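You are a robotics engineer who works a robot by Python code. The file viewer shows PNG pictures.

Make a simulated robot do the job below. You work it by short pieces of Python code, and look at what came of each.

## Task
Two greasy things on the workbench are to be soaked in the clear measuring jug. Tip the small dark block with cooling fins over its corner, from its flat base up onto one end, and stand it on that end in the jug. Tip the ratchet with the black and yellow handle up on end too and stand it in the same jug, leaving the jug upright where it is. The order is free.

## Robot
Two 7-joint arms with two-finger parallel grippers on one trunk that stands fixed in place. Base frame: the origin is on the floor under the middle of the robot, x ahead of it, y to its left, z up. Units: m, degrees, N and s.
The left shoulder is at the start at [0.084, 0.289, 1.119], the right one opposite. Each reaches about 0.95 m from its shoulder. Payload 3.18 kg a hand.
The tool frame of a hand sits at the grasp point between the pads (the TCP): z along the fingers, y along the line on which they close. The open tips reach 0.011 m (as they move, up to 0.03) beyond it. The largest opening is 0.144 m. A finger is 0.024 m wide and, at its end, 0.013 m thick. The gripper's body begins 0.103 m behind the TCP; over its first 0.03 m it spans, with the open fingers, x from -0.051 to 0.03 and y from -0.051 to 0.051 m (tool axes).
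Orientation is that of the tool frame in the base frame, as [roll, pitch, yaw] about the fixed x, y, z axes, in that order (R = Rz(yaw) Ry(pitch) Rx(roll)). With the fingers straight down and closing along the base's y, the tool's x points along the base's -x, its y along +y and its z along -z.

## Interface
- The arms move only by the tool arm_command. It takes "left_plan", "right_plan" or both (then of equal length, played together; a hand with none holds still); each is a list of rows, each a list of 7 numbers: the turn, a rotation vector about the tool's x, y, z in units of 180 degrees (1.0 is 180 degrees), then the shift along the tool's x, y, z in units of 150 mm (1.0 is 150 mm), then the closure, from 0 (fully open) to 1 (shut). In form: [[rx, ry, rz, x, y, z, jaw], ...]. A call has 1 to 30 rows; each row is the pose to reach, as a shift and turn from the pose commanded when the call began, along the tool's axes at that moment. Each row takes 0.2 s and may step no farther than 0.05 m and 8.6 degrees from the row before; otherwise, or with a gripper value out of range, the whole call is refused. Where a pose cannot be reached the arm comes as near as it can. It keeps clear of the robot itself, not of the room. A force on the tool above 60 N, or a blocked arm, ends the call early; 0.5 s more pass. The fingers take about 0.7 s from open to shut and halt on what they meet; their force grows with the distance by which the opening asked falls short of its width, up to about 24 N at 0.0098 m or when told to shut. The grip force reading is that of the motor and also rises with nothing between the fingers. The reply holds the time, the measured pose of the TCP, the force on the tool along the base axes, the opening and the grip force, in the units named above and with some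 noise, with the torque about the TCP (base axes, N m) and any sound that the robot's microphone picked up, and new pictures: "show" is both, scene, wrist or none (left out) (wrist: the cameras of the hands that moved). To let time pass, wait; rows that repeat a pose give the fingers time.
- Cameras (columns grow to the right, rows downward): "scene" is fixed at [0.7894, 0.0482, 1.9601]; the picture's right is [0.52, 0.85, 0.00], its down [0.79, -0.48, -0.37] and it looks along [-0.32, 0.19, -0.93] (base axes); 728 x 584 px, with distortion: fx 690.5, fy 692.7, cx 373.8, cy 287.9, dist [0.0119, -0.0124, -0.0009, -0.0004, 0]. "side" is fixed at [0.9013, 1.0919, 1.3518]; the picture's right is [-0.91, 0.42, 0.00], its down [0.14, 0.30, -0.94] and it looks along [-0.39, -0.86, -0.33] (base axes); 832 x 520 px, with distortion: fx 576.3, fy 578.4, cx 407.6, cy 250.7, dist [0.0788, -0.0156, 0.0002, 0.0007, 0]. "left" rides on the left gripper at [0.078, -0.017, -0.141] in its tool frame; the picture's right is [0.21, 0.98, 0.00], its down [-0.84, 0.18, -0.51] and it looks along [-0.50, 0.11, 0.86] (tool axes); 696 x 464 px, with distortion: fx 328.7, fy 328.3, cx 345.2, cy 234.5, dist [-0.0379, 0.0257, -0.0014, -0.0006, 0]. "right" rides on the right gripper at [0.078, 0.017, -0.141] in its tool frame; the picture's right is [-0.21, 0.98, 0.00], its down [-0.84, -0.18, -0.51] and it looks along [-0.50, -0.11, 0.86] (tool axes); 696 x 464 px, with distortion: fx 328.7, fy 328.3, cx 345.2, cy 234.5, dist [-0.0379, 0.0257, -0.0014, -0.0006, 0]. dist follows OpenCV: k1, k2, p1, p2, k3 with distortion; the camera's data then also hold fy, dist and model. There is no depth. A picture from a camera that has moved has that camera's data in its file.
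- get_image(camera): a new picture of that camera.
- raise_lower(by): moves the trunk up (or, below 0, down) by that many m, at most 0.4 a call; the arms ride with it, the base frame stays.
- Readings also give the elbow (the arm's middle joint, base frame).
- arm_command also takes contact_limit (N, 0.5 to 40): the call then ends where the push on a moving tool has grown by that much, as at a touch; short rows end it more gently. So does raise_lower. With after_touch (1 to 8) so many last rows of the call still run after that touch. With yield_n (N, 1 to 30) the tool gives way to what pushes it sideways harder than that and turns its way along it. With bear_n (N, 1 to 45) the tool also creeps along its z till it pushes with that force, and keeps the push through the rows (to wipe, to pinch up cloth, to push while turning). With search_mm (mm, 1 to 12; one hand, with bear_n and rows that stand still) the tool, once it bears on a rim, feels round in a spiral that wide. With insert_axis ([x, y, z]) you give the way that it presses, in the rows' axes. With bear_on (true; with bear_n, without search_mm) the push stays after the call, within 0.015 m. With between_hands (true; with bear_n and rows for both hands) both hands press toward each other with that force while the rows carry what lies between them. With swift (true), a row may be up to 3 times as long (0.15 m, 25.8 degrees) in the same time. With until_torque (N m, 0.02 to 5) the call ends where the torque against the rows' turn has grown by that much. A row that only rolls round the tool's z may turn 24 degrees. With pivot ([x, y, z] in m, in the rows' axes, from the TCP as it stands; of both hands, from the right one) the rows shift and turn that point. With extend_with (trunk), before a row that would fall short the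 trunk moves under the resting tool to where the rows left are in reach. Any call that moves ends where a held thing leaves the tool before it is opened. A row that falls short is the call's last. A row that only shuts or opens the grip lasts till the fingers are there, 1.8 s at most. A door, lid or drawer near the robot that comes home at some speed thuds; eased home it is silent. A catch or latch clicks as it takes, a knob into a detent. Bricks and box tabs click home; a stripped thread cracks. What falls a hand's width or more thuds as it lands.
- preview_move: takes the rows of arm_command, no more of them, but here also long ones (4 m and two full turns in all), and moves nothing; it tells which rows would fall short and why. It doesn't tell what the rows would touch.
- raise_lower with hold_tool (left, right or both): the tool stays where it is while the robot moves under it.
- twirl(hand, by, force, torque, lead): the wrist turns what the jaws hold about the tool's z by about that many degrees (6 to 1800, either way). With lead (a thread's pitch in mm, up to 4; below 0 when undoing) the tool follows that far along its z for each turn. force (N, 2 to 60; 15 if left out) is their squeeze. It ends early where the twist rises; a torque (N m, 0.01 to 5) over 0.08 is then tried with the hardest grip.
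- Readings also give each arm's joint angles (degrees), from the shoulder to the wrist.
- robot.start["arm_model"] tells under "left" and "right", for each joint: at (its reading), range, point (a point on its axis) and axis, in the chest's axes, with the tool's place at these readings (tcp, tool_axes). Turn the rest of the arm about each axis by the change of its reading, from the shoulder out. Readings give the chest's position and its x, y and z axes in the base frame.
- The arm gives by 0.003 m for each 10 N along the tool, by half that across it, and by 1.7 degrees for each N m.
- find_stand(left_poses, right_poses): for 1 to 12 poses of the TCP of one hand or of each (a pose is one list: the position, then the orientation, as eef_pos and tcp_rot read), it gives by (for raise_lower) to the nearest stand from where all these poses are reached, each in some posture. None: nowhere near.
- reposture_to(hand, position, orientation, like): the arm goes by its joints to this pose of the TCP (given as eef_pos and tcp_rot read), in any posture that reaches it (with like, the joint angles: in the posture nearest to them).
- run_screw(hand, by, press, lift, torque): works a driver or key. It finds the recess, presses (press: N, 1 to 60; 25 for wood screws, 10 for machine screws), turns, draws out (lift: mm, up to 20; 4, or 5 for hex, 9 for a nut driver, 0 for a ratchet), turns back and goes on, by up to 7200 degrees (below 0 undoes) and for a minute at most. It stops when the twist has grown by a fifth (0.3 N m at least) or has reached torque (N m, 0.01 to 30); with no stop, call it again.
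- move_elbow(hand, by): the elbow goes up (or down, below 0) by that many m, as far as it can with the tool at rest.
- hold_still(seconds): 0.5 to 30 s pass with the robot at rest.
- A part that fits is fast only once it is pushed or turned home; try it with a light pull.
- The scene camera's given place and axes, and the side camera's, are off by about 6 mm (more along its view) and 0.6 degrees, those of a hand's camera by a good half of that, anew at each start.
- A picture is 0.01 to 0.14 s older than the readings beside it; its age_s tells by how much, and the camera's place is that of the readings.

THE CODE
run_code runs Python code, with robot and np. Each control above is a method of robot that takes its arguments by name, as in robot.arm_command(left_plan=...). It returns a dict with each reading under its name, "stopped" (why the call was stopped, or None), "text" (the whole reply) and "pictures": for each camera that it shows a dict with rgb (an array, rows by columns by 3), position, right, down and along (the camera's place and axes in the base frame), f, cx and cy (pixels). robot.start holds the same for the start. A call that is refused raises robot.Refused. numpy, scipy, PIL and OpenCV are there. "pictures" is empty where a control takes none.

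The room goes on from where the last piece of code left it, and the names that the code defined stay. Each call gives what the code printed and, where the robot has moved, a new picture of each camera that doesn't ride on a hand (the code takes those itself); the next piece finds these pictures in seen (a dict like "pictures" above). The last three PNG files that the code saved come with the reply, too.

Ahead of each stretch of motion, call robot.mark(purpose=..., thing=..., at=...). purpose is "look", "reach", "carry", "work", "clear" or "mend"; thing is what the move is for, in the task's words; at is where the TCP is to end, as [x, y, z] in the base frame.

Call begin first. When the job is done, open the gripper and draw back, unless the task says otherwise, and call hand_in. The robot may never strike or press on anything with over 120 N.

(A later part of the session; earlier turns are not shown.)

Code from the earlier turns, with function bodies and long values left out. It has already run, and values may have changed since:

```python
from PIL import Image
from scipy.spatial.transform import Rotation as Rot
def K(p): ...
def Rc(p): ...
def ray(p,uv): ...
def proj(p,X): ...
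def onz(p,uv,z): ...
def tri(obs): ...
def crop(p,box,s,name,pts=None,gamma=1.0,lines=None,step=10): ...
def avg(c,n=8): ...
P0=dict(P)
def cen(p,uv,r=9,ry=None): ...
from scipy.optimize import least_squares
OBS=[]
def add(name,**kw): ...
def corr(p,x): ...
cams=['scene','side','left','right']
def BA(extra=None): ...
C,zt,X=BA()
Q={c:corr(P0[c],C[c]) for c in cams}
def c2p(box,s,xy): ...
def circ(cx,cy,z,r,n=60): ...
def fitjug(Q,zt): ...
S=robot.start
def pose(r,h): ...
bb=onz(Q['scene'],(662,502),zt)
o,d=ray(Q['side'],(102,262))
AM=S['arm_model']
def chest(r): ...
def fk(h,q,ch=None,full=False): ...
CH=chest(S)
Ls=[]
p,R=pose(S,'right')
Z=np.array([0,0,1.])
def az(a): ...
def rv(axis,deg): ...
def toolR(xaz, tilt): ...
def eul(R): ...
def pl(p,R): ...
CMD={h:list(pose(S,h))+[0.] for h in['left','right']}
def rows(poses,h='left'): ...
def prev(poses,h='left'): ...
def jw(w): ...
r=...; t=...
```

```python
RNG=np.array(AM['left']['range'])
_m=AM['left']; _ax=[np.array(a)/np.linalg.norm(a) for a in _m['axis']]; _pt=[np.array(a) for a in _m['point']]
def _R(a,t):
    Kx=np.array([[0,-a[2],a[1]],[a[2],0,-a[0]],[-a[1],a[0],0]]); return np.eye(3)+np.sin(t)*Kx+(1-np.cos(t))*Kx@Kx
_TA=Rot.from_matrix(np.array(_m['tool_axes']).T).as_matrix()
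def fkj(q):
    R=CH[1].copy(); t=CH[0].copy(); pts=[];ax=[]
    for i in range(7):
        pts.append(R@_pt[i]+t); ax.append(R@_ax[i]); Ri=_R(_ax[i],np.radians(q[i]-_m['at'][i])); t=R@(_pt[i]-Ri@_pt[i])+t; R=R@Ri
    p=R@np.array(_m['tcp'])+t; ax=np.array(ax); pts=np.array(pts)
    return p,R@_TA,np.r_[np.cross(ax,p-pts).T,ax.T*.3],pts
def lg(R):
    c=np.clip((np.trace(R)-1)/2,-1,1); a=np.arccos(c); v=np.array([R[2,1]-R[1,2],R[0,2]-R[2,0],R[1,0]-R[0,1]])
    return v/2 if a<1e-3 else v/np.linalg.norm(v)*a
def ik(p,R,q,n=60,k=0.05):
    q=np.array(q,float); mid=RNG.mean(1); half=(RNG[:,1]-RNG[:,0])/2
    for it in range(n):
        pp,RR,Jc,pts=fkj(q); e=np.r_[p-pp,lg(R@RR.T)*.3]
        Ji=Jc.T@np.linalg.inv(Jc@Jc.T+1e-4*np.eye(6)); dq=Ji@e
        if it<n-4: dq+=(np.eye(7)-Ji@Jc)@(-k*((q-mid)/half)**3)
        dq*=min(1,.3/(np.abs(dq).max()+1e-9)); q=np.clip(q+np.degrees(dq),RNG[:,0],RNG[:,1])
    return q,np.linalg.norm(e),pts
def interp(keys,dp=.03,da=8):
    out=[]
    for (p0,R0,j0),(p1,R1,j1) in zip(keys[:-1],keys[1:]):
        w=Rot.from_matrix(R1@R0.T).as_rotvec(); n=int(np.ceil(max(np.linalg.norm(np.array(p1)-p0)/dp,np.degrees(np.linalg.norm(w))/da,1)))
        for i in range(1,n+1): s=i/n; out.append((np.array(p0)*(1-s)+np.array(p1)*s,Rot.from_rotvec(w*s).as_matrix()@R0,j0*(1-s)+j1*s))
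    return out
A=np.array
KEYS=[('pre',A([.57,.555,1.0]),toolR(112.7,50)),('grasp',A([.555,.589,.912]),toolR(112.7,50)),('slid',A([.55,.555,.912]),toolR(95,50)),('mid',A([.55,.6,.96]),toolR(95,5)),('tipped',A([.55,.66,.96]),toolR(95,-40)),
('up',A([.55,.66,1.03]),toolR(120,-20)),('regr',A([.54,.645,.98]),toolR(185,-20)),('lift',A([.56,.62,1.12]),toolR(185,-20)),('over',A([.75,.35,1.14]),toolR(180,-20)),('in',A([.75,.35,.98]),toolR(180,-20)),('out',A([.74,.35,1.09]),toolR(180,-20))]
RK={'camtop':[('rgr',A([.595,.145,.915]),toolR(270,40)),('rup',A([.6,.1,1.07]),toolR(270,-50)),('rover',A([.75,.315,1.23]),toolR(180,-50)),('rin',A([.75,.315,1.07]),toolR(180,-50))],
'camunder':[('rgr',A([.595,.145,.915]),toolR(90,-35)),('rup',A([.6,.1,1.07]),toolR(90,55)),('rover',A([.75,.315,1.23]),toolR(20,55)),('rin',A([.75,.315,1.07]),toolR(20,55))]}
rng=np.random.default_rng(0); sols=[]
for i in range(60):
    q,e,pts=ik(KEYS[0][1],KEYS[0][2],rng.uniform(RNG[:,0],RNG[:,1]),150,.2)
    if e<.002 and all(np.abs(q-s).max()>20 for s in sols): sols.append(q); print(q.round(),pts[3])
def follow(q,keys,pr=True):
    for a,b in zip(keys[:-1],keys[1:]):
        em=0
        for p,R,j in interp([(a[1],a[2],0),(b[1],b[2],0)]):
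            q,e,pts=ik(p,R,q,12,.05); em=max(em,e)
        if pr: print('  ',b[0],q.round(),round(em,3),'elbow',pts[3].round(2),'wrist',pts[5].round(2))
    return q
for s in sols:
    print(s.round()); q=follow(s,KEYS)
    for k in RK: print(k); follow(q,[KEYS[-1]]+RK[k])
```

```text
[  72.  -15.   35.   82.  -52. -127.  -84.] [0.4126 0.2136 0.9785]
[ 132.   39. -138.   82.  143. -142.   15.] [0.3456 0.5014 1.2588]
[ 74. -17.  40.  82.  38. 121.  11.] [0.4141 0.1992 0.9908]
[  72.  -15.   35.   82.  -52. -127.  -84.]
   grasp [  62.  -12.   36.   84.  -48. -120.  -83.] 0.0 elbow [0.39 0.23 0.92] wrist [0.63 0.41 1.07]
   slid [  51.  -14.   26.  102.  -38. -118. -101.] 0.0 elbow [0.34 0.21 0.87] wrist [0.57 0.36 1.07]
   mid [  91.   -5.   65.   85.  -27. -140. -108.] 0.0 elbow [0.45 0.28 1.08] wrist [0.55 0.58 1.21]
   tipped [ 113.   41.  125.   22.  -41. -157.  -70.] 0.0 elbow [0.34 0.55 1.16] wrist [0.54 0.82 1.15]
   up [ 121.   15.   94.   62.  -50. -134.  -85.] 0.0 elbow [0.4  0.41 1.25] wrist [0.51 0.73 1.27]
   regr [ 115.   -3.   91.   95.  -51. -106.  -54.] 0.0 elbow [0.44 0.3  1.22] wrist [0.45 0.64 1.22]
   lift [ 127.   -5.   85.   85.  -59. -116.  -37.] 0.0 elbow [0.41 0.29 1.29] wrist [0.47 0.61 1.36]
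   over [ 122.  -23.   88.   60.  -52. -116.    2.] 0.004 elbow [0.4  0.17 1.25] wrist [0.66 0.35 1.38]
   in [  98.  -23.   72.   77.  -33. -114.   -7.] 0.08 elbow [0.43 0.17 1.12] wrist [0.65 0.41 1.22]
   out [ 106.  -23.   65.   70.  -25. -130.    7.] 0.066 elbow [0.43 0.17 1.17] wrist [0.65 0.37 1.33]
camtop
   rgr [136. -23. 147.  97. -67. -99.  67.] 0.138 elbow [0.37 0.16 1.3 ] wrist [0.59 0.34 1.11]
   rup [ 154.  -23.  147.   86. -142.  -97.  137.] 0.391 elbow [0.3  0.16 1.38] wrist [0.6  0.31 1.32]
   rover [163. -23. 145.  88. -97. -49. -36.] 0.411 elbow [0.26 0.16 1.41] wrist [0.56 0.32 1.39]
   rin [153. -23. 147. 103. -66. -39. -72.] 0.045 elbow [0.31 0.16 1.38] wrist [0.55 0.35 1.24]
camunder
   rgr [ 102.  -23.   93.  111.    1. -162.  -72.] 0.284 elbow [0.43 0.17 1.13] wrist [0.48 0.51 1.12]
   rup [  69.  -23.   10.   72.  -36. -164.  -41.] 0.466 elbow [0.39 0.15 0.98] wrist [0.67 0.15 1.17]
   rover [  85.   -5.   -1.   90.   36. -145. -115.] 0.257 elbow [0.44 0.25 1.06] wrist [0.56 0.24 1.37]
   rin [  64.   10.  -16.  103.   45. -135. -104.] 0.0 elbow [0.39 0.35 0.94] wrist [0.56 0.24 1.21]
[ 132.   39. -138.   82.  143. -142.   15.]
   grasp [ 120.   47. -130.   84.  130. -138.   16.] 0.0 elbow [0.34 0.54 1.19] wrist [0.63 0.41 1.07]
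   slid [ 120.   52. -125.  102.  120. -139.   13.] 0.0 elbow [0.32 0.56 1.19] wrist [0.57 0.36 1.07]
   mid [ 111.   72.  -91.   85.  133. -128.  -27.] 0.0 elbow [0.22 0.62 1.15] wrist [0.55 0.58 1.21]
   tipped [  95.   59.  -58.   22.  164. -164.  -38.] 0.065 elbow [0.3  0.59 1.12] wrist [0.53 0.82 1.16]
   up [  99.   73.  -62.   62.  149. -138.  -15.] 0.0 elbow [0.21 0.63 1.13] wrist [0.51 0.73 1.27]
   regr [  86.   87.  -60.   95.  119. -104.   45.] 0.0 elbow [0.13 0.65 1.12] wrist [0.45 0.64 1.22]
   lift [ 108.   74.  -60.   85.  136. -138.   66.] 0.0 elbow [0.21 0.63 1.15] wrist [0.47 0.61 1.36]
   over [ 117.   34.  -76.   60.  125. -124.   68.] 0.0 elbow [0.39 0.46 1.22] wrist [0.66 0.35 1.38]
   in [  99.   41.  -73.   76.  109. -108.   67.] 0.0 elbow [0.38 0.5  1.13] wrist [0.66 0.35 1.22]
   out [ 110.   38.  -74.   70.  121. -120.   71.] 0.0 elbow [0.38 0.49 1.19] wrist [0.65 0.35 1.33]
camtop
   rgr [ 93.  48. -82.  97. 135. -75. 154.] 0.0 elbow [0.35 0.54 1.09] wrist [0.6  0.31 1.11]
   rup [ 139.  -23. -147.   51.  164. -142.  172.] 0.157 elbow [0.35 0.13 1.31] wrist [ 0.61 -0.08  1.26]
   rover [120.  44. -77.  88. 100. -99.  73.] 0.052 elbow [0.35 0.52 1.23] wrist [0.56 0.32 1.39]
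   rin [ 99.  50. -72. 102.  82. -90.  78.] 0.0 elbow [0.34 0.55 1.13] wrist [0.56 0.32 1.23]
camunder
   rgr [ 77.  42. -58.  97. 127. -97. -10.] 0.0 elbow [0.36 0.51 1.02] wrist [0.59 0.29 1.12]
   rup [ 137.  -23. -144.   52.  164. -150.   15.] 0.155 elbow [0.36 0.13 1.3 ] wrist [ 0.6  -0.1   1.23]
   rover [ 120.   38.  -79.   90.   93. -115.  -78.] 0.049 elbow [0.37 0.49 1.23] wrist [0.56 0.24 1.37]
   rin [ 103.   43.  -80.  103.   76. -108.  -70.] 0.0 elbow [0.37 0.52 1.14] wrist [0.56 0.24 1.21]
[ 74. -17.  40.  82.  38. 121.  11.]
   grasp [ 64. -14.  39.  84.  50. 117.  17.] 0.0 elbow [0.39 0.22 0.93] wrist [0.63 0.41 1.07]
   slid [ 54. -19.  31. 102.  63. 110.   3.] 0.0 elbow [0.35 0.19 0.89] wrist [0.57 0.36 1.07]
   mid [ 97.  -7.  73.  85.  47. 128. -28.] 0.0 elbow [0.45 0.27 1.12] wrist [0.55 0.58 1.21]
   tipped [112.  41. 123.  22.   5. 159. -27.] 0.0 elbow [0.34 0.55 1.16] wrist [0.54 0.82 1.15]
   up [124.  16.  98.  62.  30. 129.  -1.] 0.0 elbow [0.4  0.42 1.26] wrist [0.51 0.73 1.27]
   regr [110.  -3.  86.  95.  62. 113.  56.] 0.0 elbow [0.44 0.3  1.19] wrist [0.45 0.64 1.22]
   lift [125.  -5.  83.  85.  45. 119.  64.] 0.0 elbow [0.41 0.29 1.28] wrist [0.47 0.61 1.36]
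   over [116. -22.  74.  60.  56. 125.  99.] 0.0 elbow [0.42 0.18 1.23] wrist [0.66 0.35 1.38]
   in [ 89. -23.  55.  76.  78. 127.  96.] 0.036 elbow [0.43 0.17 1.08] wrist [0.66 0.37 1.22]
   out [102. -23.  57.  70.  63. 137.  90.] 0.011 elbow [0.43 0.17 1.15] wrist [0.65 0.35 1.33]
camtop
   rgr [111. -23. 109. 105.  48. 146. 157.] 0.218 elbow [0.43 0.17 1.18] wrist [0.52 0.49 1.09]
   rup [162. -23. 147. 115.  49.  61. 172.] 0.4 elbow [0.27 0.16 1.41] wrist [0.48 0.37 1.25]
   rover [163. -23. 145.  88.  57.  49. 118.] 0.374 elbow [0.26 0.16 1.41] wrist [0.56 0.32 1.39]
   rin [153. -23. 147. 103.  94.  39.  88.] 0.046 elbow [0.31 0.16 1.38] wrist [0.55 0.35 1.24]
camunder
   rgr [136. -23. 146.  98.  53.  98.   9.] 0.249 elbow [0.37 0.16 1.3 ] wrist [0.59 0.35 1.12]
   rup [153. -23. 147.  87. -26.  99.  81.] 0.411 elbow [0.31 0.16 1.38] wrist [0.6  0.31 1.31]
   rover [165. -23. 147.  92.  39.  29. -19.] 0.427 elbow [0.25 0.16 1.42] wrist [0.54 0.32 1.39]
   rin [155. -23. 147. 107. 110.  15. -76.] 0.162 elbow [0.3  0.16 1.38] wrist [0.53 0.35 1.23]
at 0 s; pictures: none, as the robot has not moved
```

```python
def swiv(pts):
    s,e,w=pts[1],pts[3],pts[5]; n=(w-s)/np.linalg.norm(w-s); up=Z-n*(n@Z); up/=np.linalg.norm(up); lf=np.cross(up,n)
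    return np.degrees(np.arctan2((e-s)@lf,(e-s)@up))   # 0 up, 90 out to the left, 180 down
def iksw(p,R,sw,q):
    def res(q):
        pp,RR,Jc,pts=fkj(q); return np.r_[p-pp,lg(R@RR.T)*.3,np.radians((swiv(pts)-sw+180)%360-180)*.1]
    s=least_squares(res,q,max_nfev=40); q=(s.x+180)%360-180
    return q,np.linalg.norm(s.fun)
def table(keys):
  for n,p,R in keys:
    for sg in(1,-1):
        line=[];q=None
        for sw in [10,30,50,70,90,110,130,150]:
            ok=False
            for tr in range(8):
                q0=q if (q is not None and tr==0) else [170-sw*.8,40,-170+sw,70,rng.uniform(-180,180),sg*110,rng.uniform(-100,100)]
                q1,e=iksw(p,R,sw,q0)
                if e<1e-3 and q1[5]*sg>0 and q1[3]>10 and abs(q1[1])<90: ok=True;q=q1;break
            if not ok: line.append('   --   ');continue
            qq=q.copy(); qq[0]=qq[0]+360 if qq[0]<-120 else qq[0]
            m=np.minimum(qq-RNG[:,0],RNG[:,1]-qq); line.append('%4d(j%d)'%(m.min(),m.argmin()+1))
        print('%-7s'%n,'+' if sg>0 else '-',' '.join(line))
KEYS=[('pre',A([.57,.555,1.0]),toolR(112.7,50)),('grasp',A([.555,.589,.912]),toolR(112.7,50)),('slid',A([.555,.43,.912]),toolR(112.7,50)),('mid',A([.537,.47,.96]),toolR(112.7,5)),('tipped',A([.513,.53,.96]),toolR(112.7,-40)),
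('regr',A([.5,.505,.98]),toolR(202.7,-20)),('over',A([.75,.35,1.13]),toolR(180,-20)),('in',A([.75,.35,.98]),toolR(180,-20))]
table(KEYS)
```

```text
pre     +  -31(j3)  -15(j3)    3(j3)  -11(j6)    --       --       --       --   
pre     -  -31(j3)  -15(j3)    3(j3)  -11(j6)    --       --       --       --   
grasp   +  -32(j3)  -16(j3)    2(j3)   -5(j5)    --       --       --       --   
grasp   -  -32(j3)  -16(j3)    2(j3)   14(j6)    --       --       --       --   
slid    +  -23(j3)   -7(j3)   10(j3)  -14(j5)    --       --       --       --   
slid    -  -23(j3)   -7(j3)   10(j3)  -11(j6)    --       --       --       --   
mid     +  -22(j3)  -30(j3)  -14(j3)    9(j3)   35(j5)   -1(j5)    --       --   
mid     -  -22(j3)  -30(j3)  -14(j3)    9(j3)   24(j5)    6(j6)    --       --   
tipped  +    0(j3)   -8(j3)  -16(j3)  -24(j3)  -31(j3)   53(j4)   33(j6)   -1(j5)
tipped  -    0(j3)   -8(j3)  -16(j3)  -24(j3)  -31(j3)   13(j5)   14(j5)    0(j6)
regr    +  -10(j3)  -18(j3)  -27(j3)  -28(j3)    2(j3)    1(j7)  -12(j6)    --   
regr    -  -10(j3)  -18(j3)  -27(j3)  -28(j3)    2(j3)   22(j4)  -11(j6)    --   
over    +  -29(j3)  -11(j3)   -2(j7)   -2(j7)    1(j7)   11(j7)  -15(j5)   -8(j6)
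over    -  -29(j3)  -11(j3)    8(j3)   23(j5)   34(j5)   36(j6)   18(j6)   -8(j6)
in      +  -29(j3)  -12(j3)    2(j7)    2(j7)   -3(j7)   -1(j7)  -10(j5)    9(j5)
in      -  -29(j3)  -12(j3)    6(j3)   29(j3)   49(j5)   50(j6)   32(j6)   15(j6)
at 0 s; pictures: none, as the robot has not moved
```

```python
def detail(keys,sws=[30,45,55,65,75,90,105,120,135]):
  for n,p,R in keys:
    print(n); qs={1:None,-1:None}
    for sw in sws:
        o=[]
        for sg in(1,-1):
            ok=False
            for tr in range(6):
                q0=qs[sg] if (qs[sg] is not None and tr==0) else [170-sw*.8,40,-170+sw,70,rng.uniform(-180,180),sg*110,rng.uniform(-100,100)]
                q1,e=iksw(p,R,sw,q0)
                if e<1e-3 and q1[5]*sg>0 and q1[3]>10 and abs(q1[1])<90: ok=True;qs[sg]=q1;break
            if ok: o.append(q1.round().astype(int))
        if len(o)==2: print('   ',sw,o[0][:4],'+',o[0][4:],'-',o[1][4:])
KEYS=[('grasp45',A([.555,.589,.915]),toolR(112.7,45)),('grasp50',A([.555,.589,.912]),toolR(112.7,50)),('slid',A([.555,.43,.912]),toolR(112.7,47)),('mid',A([.537,.47,.96]),toolR(112.7,2)),('tipped',A([.513,.53,.96]),toolR(112.7,-43)),
('regr',A([.5,.505,.98]),toolR(202.7,-20)),('over',A([.75,.35,1.13]),toolR(180,-20)),('in',A([.75,.35,.98]),toolR(180,-20))]
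detail(KEYS)
print(swiv(fkj(S['left_joint angles'])[3]))
```

```text
grasp45
    30 [ 137   31 -166   85] + [-106   99  111] - [134 -99  -9]
    45 [ 133   40 -152   85] + [-124  113  105] - [ 130 -113    0]
    55 [ 128   45 -141   85] + [-137  124   99] - [ 129 -124    6]
    65 [ 121   50 -128   85] + [-152  135   91] - [ 129 -135   12]
    75 [ 112   53 -113   85] + [-170  149   78] - [ 132 -149   21]
grasp50
    30 [ 134   30 -164   84] + [-112  104  111] - [ 133 -104   -4]
    45 [ 130   38 -150   84] + [-130  118  104] - [ 130 -119    4]
    55 [ 125   44 -139   84] + [-144  130   97] - [ 130 -130   11]
    65 [ 118   48 -126   84] + [-160  142   87] - [ 131 -142   18]
    75 [ 109   51 -112   84] + [178 158  71] - [ 136 -158   29]
slid
    30 [ 133   17 -155   89] + [-102  108  120] - [ 147 -108    9]
    45 [ 128   26 -142   89] + [-120  124  115] - [ 146 -124   21]
    55 [ 123   31 -132   89] + [-135  136  109] - [ 147 -136   30]
    65 [ 116   35 -121   89] + [-153  151   97] - [ 152 -151   42]
mid
    30 [ 163   33 -179  100] + [-57  66 104] - [160 -66 -40]
    45 [ 161   44 -168  100] + [-74  77 110] - [149 -77 -27]
    55 [ 158   51 -159  100] + [-85  85 111] - [145 -85 -19]
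    65 [ 152   57 -147  100] + [-96  94 111] - [141 -94 -12]
    75 [ 143   63 -132  100] + [-106  104  110] - [ 139 -104   -5]
    90 [ 119   68 -100  100] + [-124  121  103] - [ 139 -121    6]
    105 [ 90  66 -64 100] + [-147  142   90] - [ 144 -142   21]
tipped
    30 [170  49 155  90] + [-9 74 44] - [-148  -74  -95]
    45 [176  58 161  90] + [-25  73  56] - [-164  -73  -83]
    55 [-180   65  165   90] + [-36  74  64] - [-174  -74  -75]
    65 [-176   71  168   90] + [-47  78  70] - [177 -78 -66]
    75 [-171   78  171   90] + [-58  82  75] - [169 -82 -57]
    90 [-155   88  166   90] + [-75  91  80] - [160 -91 -45]
    105 [15 82  8 90] + [-91 103  82] - [ 153 -103  -34]
    120 [22 72 11 90] + [-108  117   80] - [ 150 -117  -22]
    135 [28 62 17 90] + [-129  134   72] - [ 151 -134   -8]
regr
    30 [-177   32  166  122] + [ -68   39 -145] - [132 -39  55]
    45 [-174   45  172  122] + [ -86   53 -140] - [122 -53  68]
    55 [-173   53  176  122] + [ -95   64 -140] - [119 -64  74]
    65 [-173   61 -179  122] + [-104   74 -142] - [118 -74  79]
    75 [-174   70 -172  122] + [-113   86 -146] - [117 -86  84]
    90 [ 166   82 -145  122] + [-127  103 -153] - [ 118 -104   91]
    105 [ 65  82 -36 122] + [-144  123 -165] - [ 122 -123  100]
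    120 [ 45  70  -9 122] + [-168  147  174] - [ 131 -147  113]
over
    30 [ 150   18 -158   62] + [-53  77 169] - [170 -77  32]
    45 [ 146   25 -144   62] + [-70  83 173] - [157 -83  41]
    55 [ 142   28 -133   62] + [-82  88 175] - [150 -88  46]
    65 [ 138   31 -122   62] + [-93  94 175] - [143 -94  51]
    75 [ 133   34 -111   62] + [-105  101  174] - [ 137 -101   56]
    90 [124  35 -93  62] + [-123  112  170] - [ 130 -112   63]
    105 [115  34 -75  62] + [-142  123  163] - [ 124 -123   69]
    120 [107  31 -57  62] + [-164  136  152] - [ 119 -136   75]
    135 [101  26 -41  62] + [171 151 137] - [ 116 -151   82]
in
    30 [ 143   22 -159   76] + [ -54   54 -176] - [155 -54  32]
    45 [ 138   29 -145   76] + [ -73   62 -170] - [140 -62  43]
    55 [ 134   34 -135   76] + [ -85   69 -169] - [133 -69  49]
    65 [ 128   38 -123   76] + [ -97   76 -169] - [126 -76  54]
    75 [ 121   40 -111   76] + [-108   84 -170] - [121 -84  58]
    90 [110  42 -91  76] + [-124   97 -175] - [114 -97  63]
    105 [ 98  41 -71  76] + [-142  109  177] - [ 109 -109   67]
    120 [ 88  37 -53  76] + [-161  122  166] - [ 104 -122   71]
    135 [ 81  30 -37  76] + [178 136 152] - [  99 -136   74]
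55.330508043177815
at 0 s; pictures: none, as the robot has not moved
```

```python
al=48
KEYS=[('pre',A([.565,.565,1.02]),toolR(112.7,al)),('grasp',A([.555,.589,.913]),toolR(112.7,al)),('slid',A([.555,.43,.913]),toolR(112.7,al)),('mid',A([.537,.47,.96]),toolR(112.7,al-45)),('tipped',A([.513,.53,.96]),toolR(112.7,al-90)),
('up',A([.51,.53,1.03]),toolR(90,-20)),('regr',A([.5,.505,.98]),toolR(22.7,20)),('lift',A([.55,.48,1.13]),toolR(18,20)),('over',A([.75,.35,1.13]),toolR(0,20)),('in',A([.75,.35,.98]),toolR(0,20))]
print(prev([(p,R,.5) for n,p,R in KEYS])['text'])
q0=A(S['left_joint angles'])
for zz in [1.04,1.1]:
    q1,e=iksw(A([.565,.56,zz]),toolR(112.7,40),60,[130,42,-140,82,-135,125,100]); print(q1.round(),e)
    for s in np.linspace(0,1,11):
        p,R,_,pts=fkj(q0*(1-s)+q1*s); print(round(s,1),p.round(3),R[:,2].round(2),pts[3].round(2))
```

```text
left hand would fall short: row 9, 10 (row 9: joint 1, 5, 6, 7 at its end (1 is at the shoulder); short by 0.093 m and 133.0 degrees; another posture of the arm reaches the last pose; with extend_with the robot looks for a place from which the rows are in reach)
[ 139.   43. -136.   82. -141.  139.   82.] 2.0698868905927224e-11
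0.0 [0.408 0.439 1.322] [ 0. -0. -1.] [0.1  0.48 1.43]
0.1 [0.361 0.556 1.292] [ 0.07 -0.11 -0.99] [0.05 0.54 1.38]
0.2 [0.325 0.636 1.22 ] [ 0.1  -0.24 -0.97] [0.02 0.59 1.32]
0.3 [0.315 0.673 1.127] [ 0.08 -0.37 -0.93] [0.01 0.62 1.25]
0.4 [0.335 0.669 1.036] [ 0.   -0.47 -0.89] [0.04 0.64 1.18]
0.5 [0.373 0.637 0.964] [-0.11 -0.5  -0.86] [0.09 0.65 1.14]
0.6 [0.419 0.593 0.92 ] [-0.24 -0.43 -0.87] [0.15 0.65 1.11]
0.7 [0.464 0.554 0.905] [-0.34 -0.27 -0.9 ] [0.21 0.63 1.12]
0.8 [0.504 0.533 0.917] [-0.37 -0.01 -0.93] [0.27 0.6  1.16]
0.9 [0.54  0.536 0.96 ] [-0.33  0.29 -0.9 ] [0.3  0.57 1.21]
1.0 [0.565 0.56  1.04 ] [-0.25  0.59 -0.77] [0.31 0.52 1.28]
[ 144.   41. -136.   78. -146.  147.   70.] 8.767310993167875e-10
0.0 [0.408 0.439 1.322] [ 0. -0. -1.] [0.1  0.48 1.43]
0.1 [0.358 0.557 1.295] [ 0.08 -0.12 -0.99] [0.05 0.54 1.38]
0.2 [0.321 0.638 1.225] [ 0.11 -0.26 -0.96] [0.01 0.59 1.32]
0.3 [0.313 0.674 1.132] [ 0.09 -0.39 -0.92] [0.01 0.62 1.24]
0.4 [0.336 0.67  1.044] [ 0.02 -0.49 -0.87] [0.04 0.65 1.18]
0.5 [0.378 0.637 0.977] [-0.1  -0.52 -0.85] [0.09 0.65 1.13]
0.6 [0.427 0.593 0.939] [-0.23 -0.45 -0.86] [0.16 0.65 1.12]
0.7 [0.474 0.554 0.932] [-0.33 -0.28 -0.9 ] [0.22 0.63 1.13]
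0.8 [0.515 0.535 0.954] [-0.36 -0.02 -0.93] [0.27 0.6  1.17]
0.9 [0.548 0.538 1.008] [-0.32  0.29 -0.9 ] [0.3  0.56 1.23]
1.0 [0.565 0.56  1.1  ] [-0.25  0.59 -0.77] [0.31 0.51 1.3 ]
at 0 s; pictures: scene, side
```

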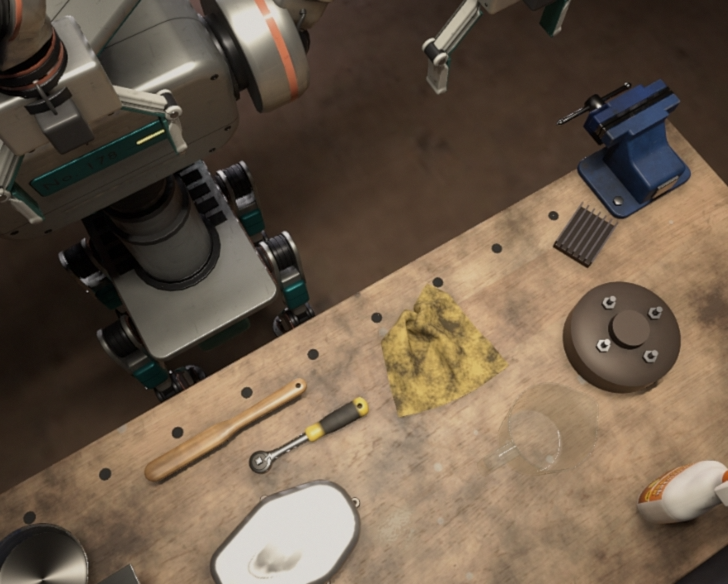

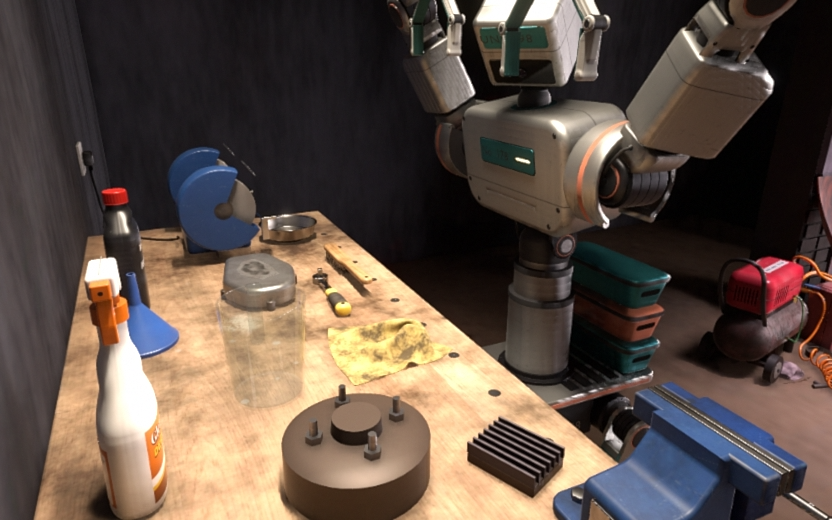

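```python
def blockpose(E,a,th,al,sg=-.055,hg=.015,tip=.027):
    u=az(a); v=np.cross(Z,u); R0=toolR(a,al); p0=sg*u+hg*Z-tip*R0[:,2]; T=rv(v,th)
    return E+T@p0,T@R0
def best(p,R,q0,sws):
    b=(-99,)
    for sw in sws:
        q,e=iksw(p,R,sw,q0)
        if e<1e-3:
            m=np.minimum(q-RNG[:,0],RNG[:,1]-q).min()
            if m>b[0]: b=(round(m,1),sw,q.round())
    return b
for E,a in [((.525,.66),112.7),((.525,.56),112.7),((.525,.51),112.7),((.51,.51),112.7),((.55,.6),92),((.55,.62),85),((.54,.56),100)]:
    for al,th in [(45,0),(50,0),(50,15)]:
        p,R=blockpose(A([*E,zt]),a,th,al); print(E,a,al,th,best(p,R,[-55,140,45,88,-140,135,100],range(45,80,4)))
    p,R=blockpose(A([*E,zt]),a,90,50); print('   end',p,R[:,2],best(p,R,[0,115,-15,90,-40,75,65],range(45,130,15)),'cam',p+R@A([.078,-.017,-.141]))
```

```text
(0.525, 0.66) 112.7 45 0 (np.float64(13.2), 57, array([ -53.,  134.,   41.,   86., -140.,  126.,   98.]))
(0.525, 0.66) 112.7 50 0 (np.float64(9.8), 57, array([ -56.,  135.,   43.,   85., -147.,  132.,   95.]))
(0.525, 0.66) 112.7 50 15 (np.float64(18.9), 61, array([ -46.,  128.,   41.,   87., -132.,  120.,   97.]))
   end [0.5125 0.6898 0.958 ] [ 0.2481 -0.593  -0.766 ] (np.float64(44.2), 90, array([ 113.,   80., -103.,   49.,  -90.,  120.,   45.])) cam [0.4388 0.822  1.0159]
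(0.525, 0.56) 112.7 45 0 (np.float64(7.4), 61, array([ -58.,  140.,   51.,   90., -144.,  138.,  101.]))
(0.525, 0.56) 112.7 50 0 (np.float64(5.2), 61, array([ -61.,  142.,   52.,   88., -152.,  146.,   96.]))
(0.525, 0.56) 112.7 50 15 (np.float64(13.5), 65, array([ -52.,  133.,   52.,   93., -136.,  130.,  103.]))
   end [0.5125 0.5898 0.958 ] [ 0.2481 -0.593  -0.766 ] (np.float64(52.3), 105, array([ 32.,  83.,  -9.,  79., -97., 112.,  71.])) cam [0.4388 0.722  1.0159]
(0.525, 0.51) 112.7 45 0 (np.float64(4.0), 65, array([ -62.,  143.,   58.,   90., -150.,  147.,   99.]))
(0.525, 0.51) 112.7 50 0 (np.float64(1.2), 65, array([ -65.,  145.,   59.,   88., -161.,  157.,   91.]))
(0.525, 0.51) 112.7 50 15 (np.float64(9.6), 65, array([ -54.,  137.,   55.,   94., -134.,  132.,  107.]))
   end [0.5125 0.5398 0.958 ] [ 0.2481 -0.593  -0.766 ] (np.float64(55.1), 105, array([ 20.,  82.,   3.,  89., -94., 105.,  81.])) cam [0.4388 0.672  1.0159]
(0.51, 0.51) 112.7 45 0 (np.float64(5.1), 65, array([ -61.,  141.,   57.,   94., -149.,  147.,  101.]))
(0.51, 0.51) 112.7 50 0 (np.float64(2.2), 65, array([ -64.,  144.,   58.,   92., -160.,  157.,   93.]))
(0.51, 0.51) 112.7 50 15 (np.float64(11.0), 65, array([ -53.,  136.,   54.,   98., -134.,  132.,  109.]))
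   end [0.4975 0.5398 0.958 ] [ 0.2481 -0.593  -0.766 ] (np.float64(52.5), 105, array([  3.,  82.,  20.,  91., -94., 105.,  82.])) cam [0.4238 0.672  1.0159]
(0.55, 0.6) 92 45 0 (np.float64(15.1), 61, array([ -51.,  132.,   45.,  104., -147.,  124.,   98.]))
(0.55, 0.6) 92 50 0 (np.float64(11.3), 57, array([ -51.,  136.,   42.,  104., -149.,  125.,  100.]))
(0.55, 0.6) 92 50 15 (np.float64(20.6), 65, array([ -45.,  126.,   45.,  103., -138.,  117.,   94.]))
   end [0.5489 0.6323 0.958 ] [ 0.0224 -0.6424 -0.766 ] (np.float64(14.0), 45, array([-52., 123.,  22.,  37., -57., 126.,  14.])) cam [0.5266 0.782  1.0159]
(0.55, 0.62) 85 45 0 (np.float64(17.0), 57, array([ -43.,  130.,   35.,  110., -144.,  113.,  100.]))
(0.55, 0.62) 85 50 0 (np.float64(13.1), 53, array([ -44.,  134.,   32.,  111., -147.,  115.,  104.]))
(0.55, 0.62) 85 50 15 (np.float64(24.4), 65, array([ -39.,  123.,   39.,  107., -139.,  111.,   91.]))
   end [0.5528 0.6522 0.958 ] [-0.056  -0.6403 -0.766 ] (-99,) cam [0.549  0.8035 1.0159]
(0.54, 0.56) 100 45 0 (np.float64(9.4), 61, array([ -55.,  138.,   49.,   99., -145.,  131.,  101.]))
(0.54, 0.56) 100 50 0 (np.float64(7.5), 61, array([ -58.,  140.,   51.,   99., -153.,  139.,   97.]))
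(0.54, 0.56) 100 50 15 (np.float64(15.8), 65, array([ -50.,  131.,   50.,  100., -137.,  124.,  100.]))
   end [0.5344 0.5919 0.958 ] [ 0.1116 -0.633  -0.766 ] (np.float64(34.3), 60, array([-30., 113.,  17.,  64., -55., 103.,  43.])) cam [0.4915 0.737  1.0159]
at 0 s; pictures: none, as the robot has not moved
```

```python
from scipy.interpolate import PchipInterpolator, CubicSpline
def ease(s): return s*s*(3-2*s)
def path(keys,vp=.04,va=7.0,h='left',smooth=.0,nmin=3):
    # flowing path from the commanded pose through keys (corners rounded by 'smooth'), eased at both ends
    ks=[tuple(CMD[h])]+list(keys); D=[ks[0]]+interp(ks,vp/20,va/20)
    Pp=A([d[0] for d in D]); qq=A([Rot.from_matrix(d[1]).as_quat() for d in D]); jj=A([d[2] for d in D])
    for i in range(1,len(qq)):
        if qq[i]@qq[i-1]<0: qq[i]*=-1
    M=np.c_[Pp,qq,jj]
    w=min(int(smooth*20),len(M)-2)
    if w>0:
        Mp=np.r_[2*M[0]-M[w:0:-1],M,2*M[-1]-M[-2:-w-2:-1]]; k=np.hanning(2*w+3)[1:-1]; k/=k.sum()
        M=np.array([np.convolve(Mp[:,i],k,'valid') for i in range(8)]).T
    Lr=(len(M)-1)/20; n=max(nmin,int(np.ceil(Lr+2.0)))
    v=np.minimum(1,np.minimum(np.arange(1,n+1),np.arange(n,0,-1))/3.); s=np.cumsum(v)/v.sum()*(len(M)-1)
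    out=[]
    for x in s:
        m=A([np.interp(x,np.arange(len(M)),M[:,i]) for i in range(8)])
        out.append((m[:3],Rot.from_quat(m[3:7]).as_matrix(),float(np.clip(m[7],0,1))))
    return out
LAST=[S]
def rep(r,h='left'):
    print('t',r['time'],'stopped',r['stopped'],'pos',r[h+'_eef_pos'],'rot',r[h+'_tcp_rot'],'F',r[h+'_wrist_force'],'T',r[h+'_wrist_torque'],'w',r[h+'_gripper_width'],'grip',r[h+'_finger_force'],'q',r[h+'_joint angles'],'elbow',r[h+'_elbow'],'chest',r['chest position'])
    for l in r['text'].split('\n'):
        if not l.startswith(('left_','right_','time','trunk travel','chest')): print('   >',l)
def go(poses,h='left',**kw):
    r=robot.arm_command(**{h+'_plan':rows(poses,h)},**kw); LAST[0]=r; rep(r,h)
    p,R=pose(r,h)
    print('   err mm',((p-poses[-1][0])*1000).round(1),'deg',np.degrees(Rot.from_matrix(R@poses[-1][1].T).as_rotvec()).round(2))
    if r['stopped'] or np.linalg.norm(p-poses[-1][0])>.008: CMD[h]=[p,R,poses[-1][2]]; print('   RESYNC')
    else: CMD[h]=list(poses[-1])
    return r
E0=(X['bA']+X['bB'])/2; E0[2]=zt
pg,Rg=blockpose(E0,112.8,0,50); print(pg)
pre=pg+A([0,0,.075])-az(112.8)*.02
tr=path([(pre,Rg,jw(.088))]); print(len(tr)); pv=prev(tr)['text']; print(pv)
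if 'short' not in pv:
    robot.mark(purpose='reach',thing='small dark block with cooling fins',at=[float(v) for v in pg])
    r=go(tr)
    P1={c:avg(c,5) for c in['scene','side','left']}; R1=r
    Image.fromarray(P1['left']['rgb']).resize((1392,928),Image.BICUBIC).save('a.png')
```

```text
[0.5547 0.5906 0.9147]
14
every row is in reach
t 3.5 stopped None pos [0.5626, 0.5707, 0.9895] rot [-179.8, -49.9, 112.7] F [0.3, -0.2, 0.2] T [0.0, -0.03, -0.01] w 0.0898 grip 0.0 q [-43.3, 143.5, 31.1, 83.8, -131.8, 127.7, 94.4] elbow [0.3408, 0.4934, 1.2789] chest [0.064, -0.0006, 1.1227]
   > left joints allow a turn about the tool's z of: [270.0, -90.0]
   err mm [ 0.1 -1.4 -0.2] deg [-0.14  0.08  0.05]
at 4 s; pictures: scene, side, a.png
```

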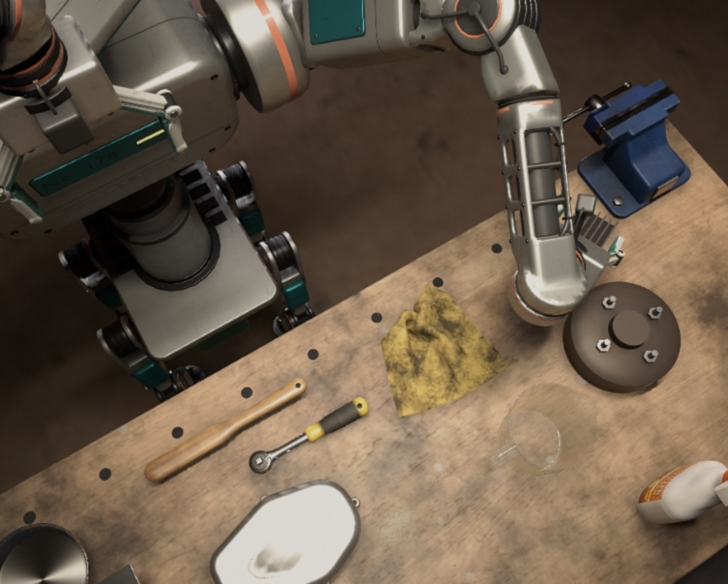

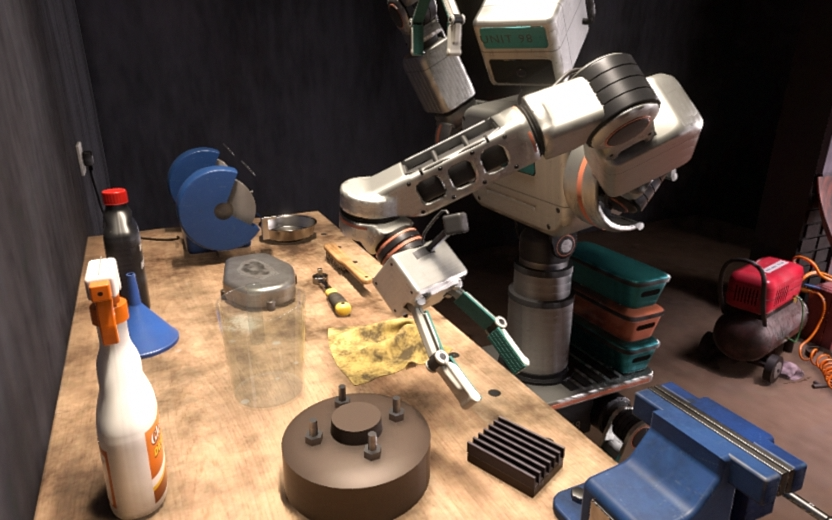

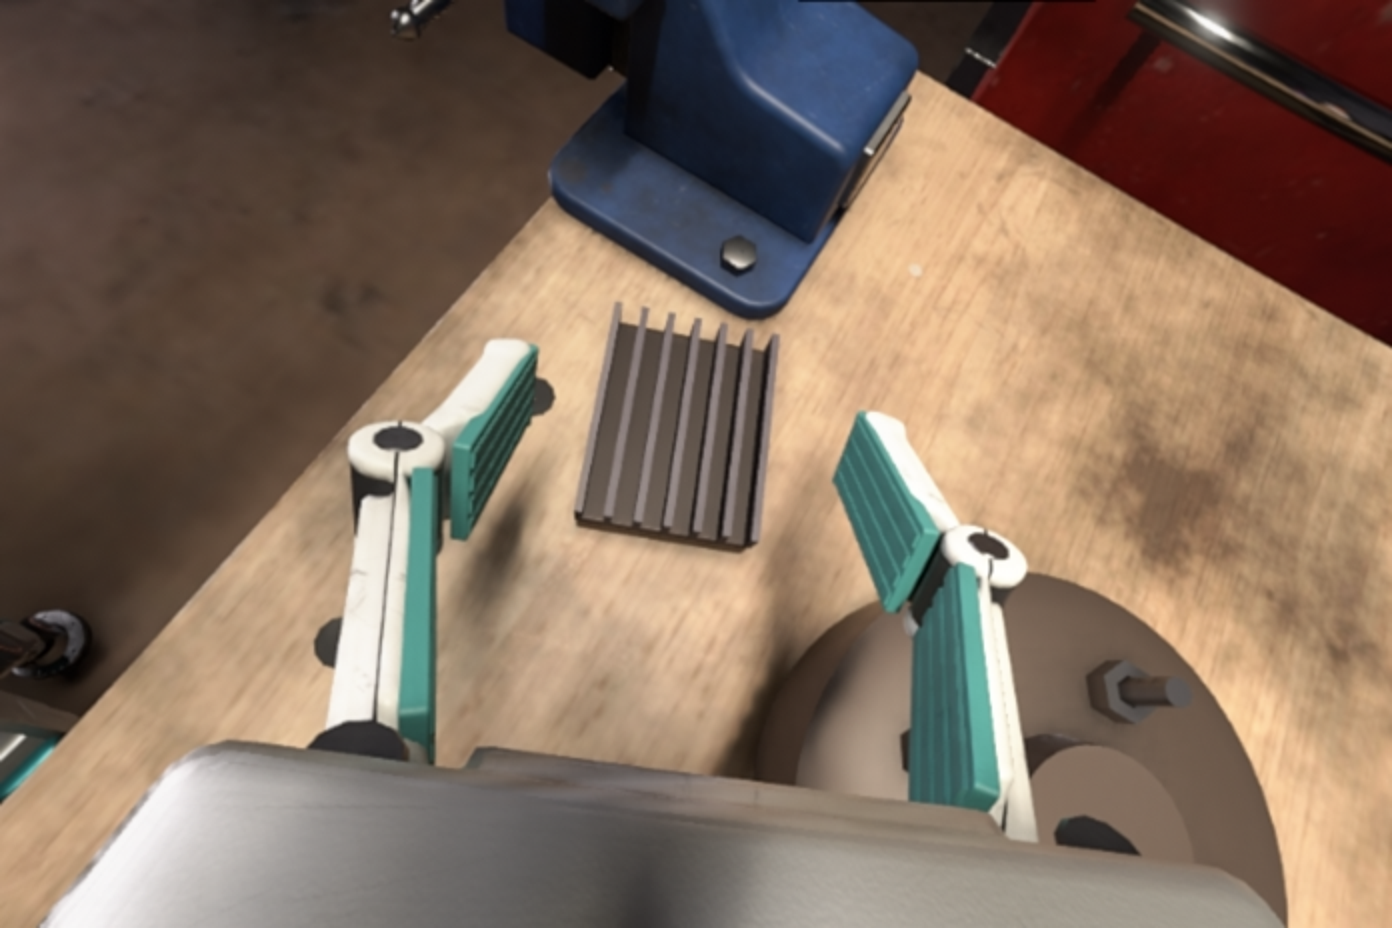

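```python
Q1={c:corr(P1[c],C[c]) for c in P1}
p,R=pose(R1,'left')
def padlines(p,R,w,tip): return [np.array([[-.012,s*w/2,tip-.06],[-.012,s*w/2,tip],[.012,s*w/2,tip],[.012,s*w/2,tip-.06]])@R.T+p for s in(-1,1)]
crop(Q1['left'],(230,110,470,290),5,'a.png',pts=[X[k] for k in['bA','bB','bC','bD','gC','gD','h0']],lines=padlines(p,R,.09,.025))
crop(Q1['side'],(330,170,550,415),5,'b.png',pts=[p+R@A([.078,-.017,-.141]),p+R@A([0,0,-.251])],lines=padlines(p,R,.09,.025),step=20)
crop(Q1['left'],(490,310,630,430),6,'c.png',pts=[X[k] for k in['s2','hub']])
```

```text
at 4 s; pictures: a.png, b.png, c.png
```

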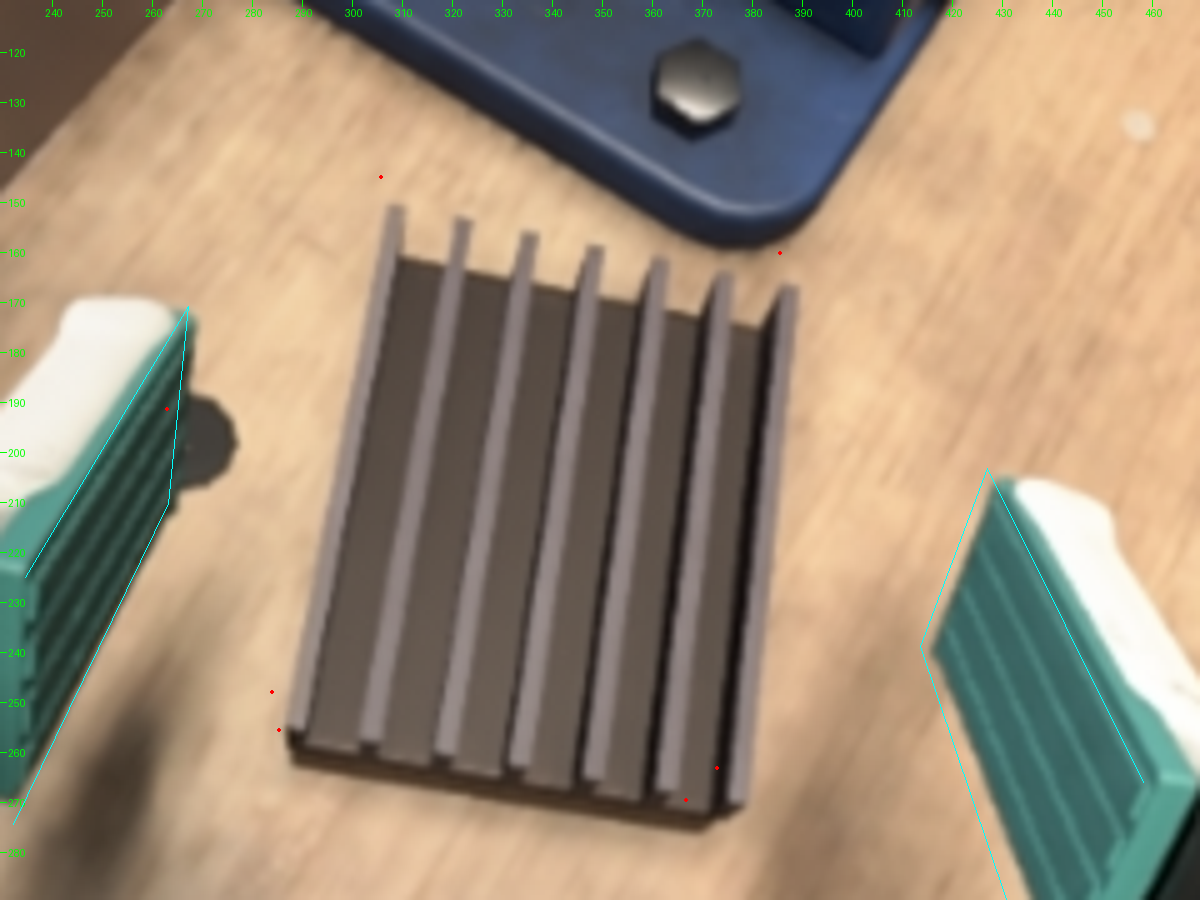

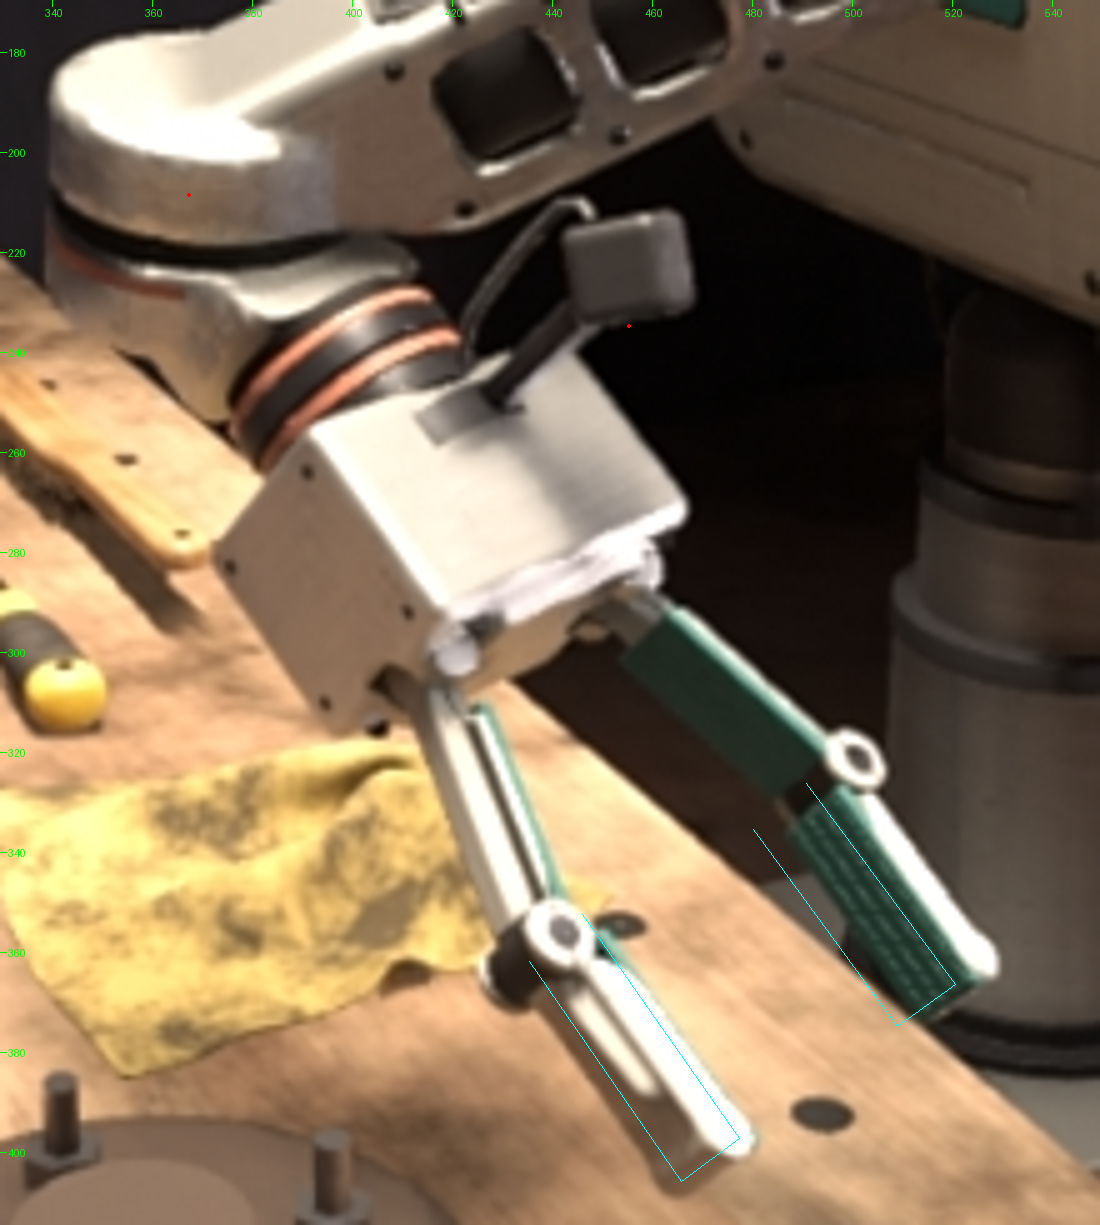

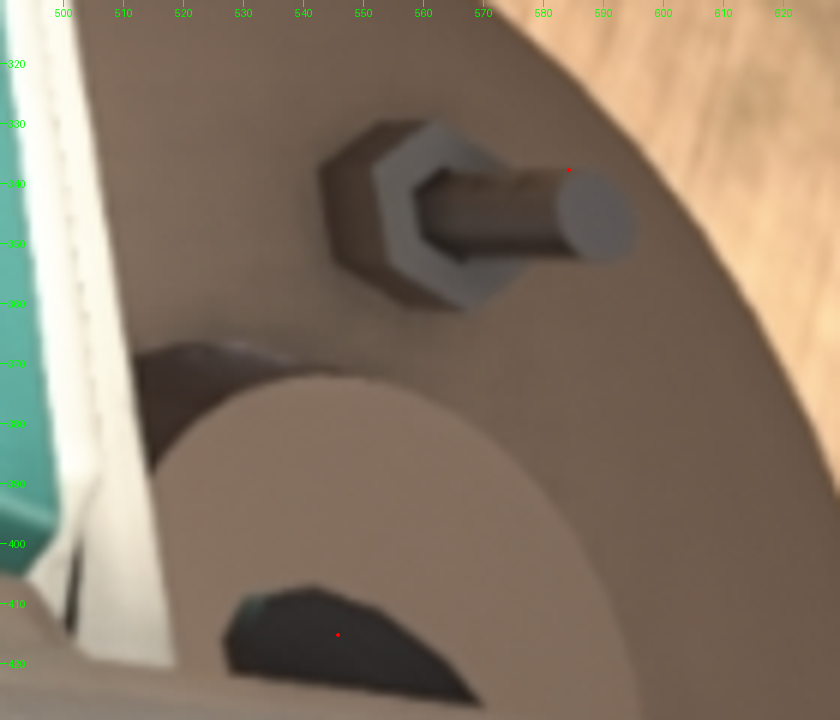

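```python
def add2(Pk,name,**kw):
    for c,uv in kw.items(): OBS.append((Pk[c],c,name,uv))
b=(230,110)
for n,xy in [('bA',(388,203)),('bB',(799,286)),('bC',(746,805)),('bD',(287,727)),('gD',(292,766)),('gC',(708,833)),('vb',(698,81)),('gspot',(1139,126))]:
    add2(P1,n,left=c2p(b,5,[xy])[0])
add('vb',scene=(617.8,199.8),left=(469,195.4))
add('gspot',scene=(670.5,221.6))
add2(P1,'s2',left=(588.9,345.6))
add2(P1,'k1m',left=(198.4,218.8),side=(500.5,321.3))
add2(P1,'k1p',left=(493.8,272.3),side=(442.4,355.6))
C,zt,X=BA()
Q={c:corr(P0[c],C[c]) for c in cams}; Q1={c:corr(P1[c],C[c]) for c in P1}
for n in ['bA','bB','bC','bD','gC','gD','rhole','rsq','hub','h0','h7']: print(n,X[n])
for a,b in ['AB','BC','CD','DA']: d=X['b'+a]-X['b'+b]; print(a,b,np.linalg.norm(d),np.degrees(np.arctan2(d[1],d[0])))
p,R=pose(R1,'left')
for n in['k1m','k1p']: print(n,R.T@(X[n]-p))
for a,b in [((268.8,172.8),(524,364.5)),((428.2,205),(480.5,396)),((264.5,211.5),(515,373.5))]:
    k=tri([(Q1['left'],a),(Q1['side'],b)]); print(R.T@(k[0]-p),k[1])
p,R=pose(S,'left'); k=tri([(Q['scene'],(440.5,59.5)),(Q['side'],(500.3,28.5))]); print(R.T@(k[0]-p))
p,R=pose(S,'right'); k=tri([(Q['scene'],(173.5,114)),(Q['side'],(449.3,19.0))]); print(R.T@(k[0]-p))
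J=fitjug(Q,zt)
p,R=pose(R1,'left'); print(R.T@(P1['left']['position']-p))
```

```text
zt 0.8793874955712423 +- 0.002035930315526065 rms 0.21988680407097005 pt sd [0.001  0.0014 0.002 ]
scene [0.0002 0.0026 0.0072] [ 0.7011 -0.0443  0.0201]
side [-0.0027  0.0033  0.0082] [-0.1638 -0.1701 -0.0273]
left [-0.002  -0.      0.0002] [ 0.0719 -0.0165  0.0704]
right [-0.0022 -0.0003  0.002 ] [-0.0103  0.2423  0.1813]
bA [0.4955 0.6436 0.9062]
bB [0.5583 0.671  0.9068]
bC [0.5933 0.5883 0.9063]
bD [0.5308 0.5614 0.9057]
gC [0.5935 0.5895 0.8798]
gD [0.5309 0.5624 0.8795]
rhole [0.5971 0.1402 0.9027]
rsq [ 0.5915 -0.0292  0.9111]
hub [0.7181 0.5495 0.952 ]
h0 [0.4835 0.5993 0.8793]
h7 [ 0.4825 -0.238   0.8794]
A B 0.06857880841368581 -156.4262666669528
B C 0.08980531437729725 112.92560281354314
C D 0.06804943618429256 23.220123018125175
D A 0.08938174888925199 -66.73649175125227
k1m [ 0.0118 -0.0607 -0.0339]
k1p [ 0.0119  0.0567 -0.0337]
[ 0.0113 -0.0467  0.0251] [0.0004, 0.0004]
[0.0105 0.0426 0.0257] [0.0004, 0.0004]
[-0.012  -0.0479  0.0269] [0.0016, 0.0016]
[-0.0114 -0.0865 -0.0491]
[-0.015   0.0874 -0.0497]
[0.7763 0.337  1.022  0.0589 0.0484] [ 0.2 -0.1 -0.7  0.1  0.2 -0.  -0.2 -0.8 -0.9  0.6  0.6  0.6  0.4  1.
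  0.5 -0.3 -1.6  1.1  2.2  0.3 -0.4 -1.9 -1.9  1.4  2.  -2.  -0.3  0.8
 -2.3  0.1  2.9 -1.1  0.2  2.2 -2.   0.3 -0.3  0.2  1.   0.3  1.4 -1.2
  8.5 -0.2 -0.3 -1.2 -2.2 -1.7  0.8 -0.8]
[ 0.0789 -0.0177 -0.1405]
at 4 s; pictures: none, as the robot has not moved
```

```python
def ex(C,zt,X):
    p,R=pose(R1,'left'); a=R.T@(X['k1m']-p); b=R.T@(X['k1p']-p)
    return [(a[1]+b[1])/2/.0007]
C,zt,X=BA(ex)
Q={c:corr(P0[c],C[c]) for c in cams}; Q1={c:corr(P1[c],C[c]) for c in P1}
p,R=pose(R1,'left'); off=(R.T@((X['k1m']+X['k1p'])/2-p))[1]; print('finger mid y',off)
cb=np.mean([X['b'+k] for k in 'ABCD'],0); a0=113.2
E0=cb+az(a0)*.045; E0[2]=zt; E0-=off*R[:,1]; print(cb,E0)
pg,Rg=blockpose(E0,a0,0,50,tip=.028,hg=.0145); print(pg)
tr=path([(pg+A([0,0,.03])-az(a0)*.003,Rg,jw(.086)),(pg,Rg,jw(.082))],vp=.022,smooth=1)+[(pg,Rg,jw(.055))]
pv=prev(tr)['text']; print(len(tr),pv)
if 'short' not in pv:
    robot.mark(purpose='reach',thing='small dark block with cooling fins',at=[float(v) for v in pg])
    r=go(tr)
    P2={c:avg(c,4) for c in['side','left']}; R2=r
    Image.fromarray(P2['left']['rgb']).resize((1392,928),Image.BICUBIC).save('a.png')
    crop(corr(P2['side'],C['side']),(420,380,600,510),6,'b.png',gamma=.7)
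```

```text
zt 0.8777066851110755 +- 0.0015385114296106893 rms 0.22188135951257204 pt sd [0.0006 0.001  0.0015]
scene [0.001  0.0028 0.0073] [ 0.744  -0.0611  0.0256]
side [-0.0032  0.0049  0.0066] [-0.1536 -0.1662 -0.039 ]
left [-0.0004 -0.0001  0.0016] [0.1059 0.0477 0.0807]
right [-0.0018 -0.0003  0.003 ] [-0.0036  0.2307  0.1738]
finger mid y -0.00039619214598452386
[0.5455 0.6173 0.9047] [0.5282 0.6588 0.8777]
[0.5583 0.5885 0.9102]
7 every row is in reach
t 5.6 stopped None pos [0.5579, 0.5869, 0.9105] rot [-179.6, -49.9, 112.9] F [0.3, 1.2, 2.0] T [-0.04, 0.06, 0.01] w 0.0697 grip 23.7 q [-52.3, 141.0, 32.9, 82.9, -132.4, 121.1, 102.5] elbow [0.3553, 0.5051, 1.2329] chest [0.064, -0.0006, 1.1227]
   > left joints allow a turn about the tool's z of: [280.0, -80.0]
   err mm [-0.4 -1.6  0.3] deg [-0.19  0.2   0.01]
at 6 s; pictures: scene, side, a.png, b.png
```

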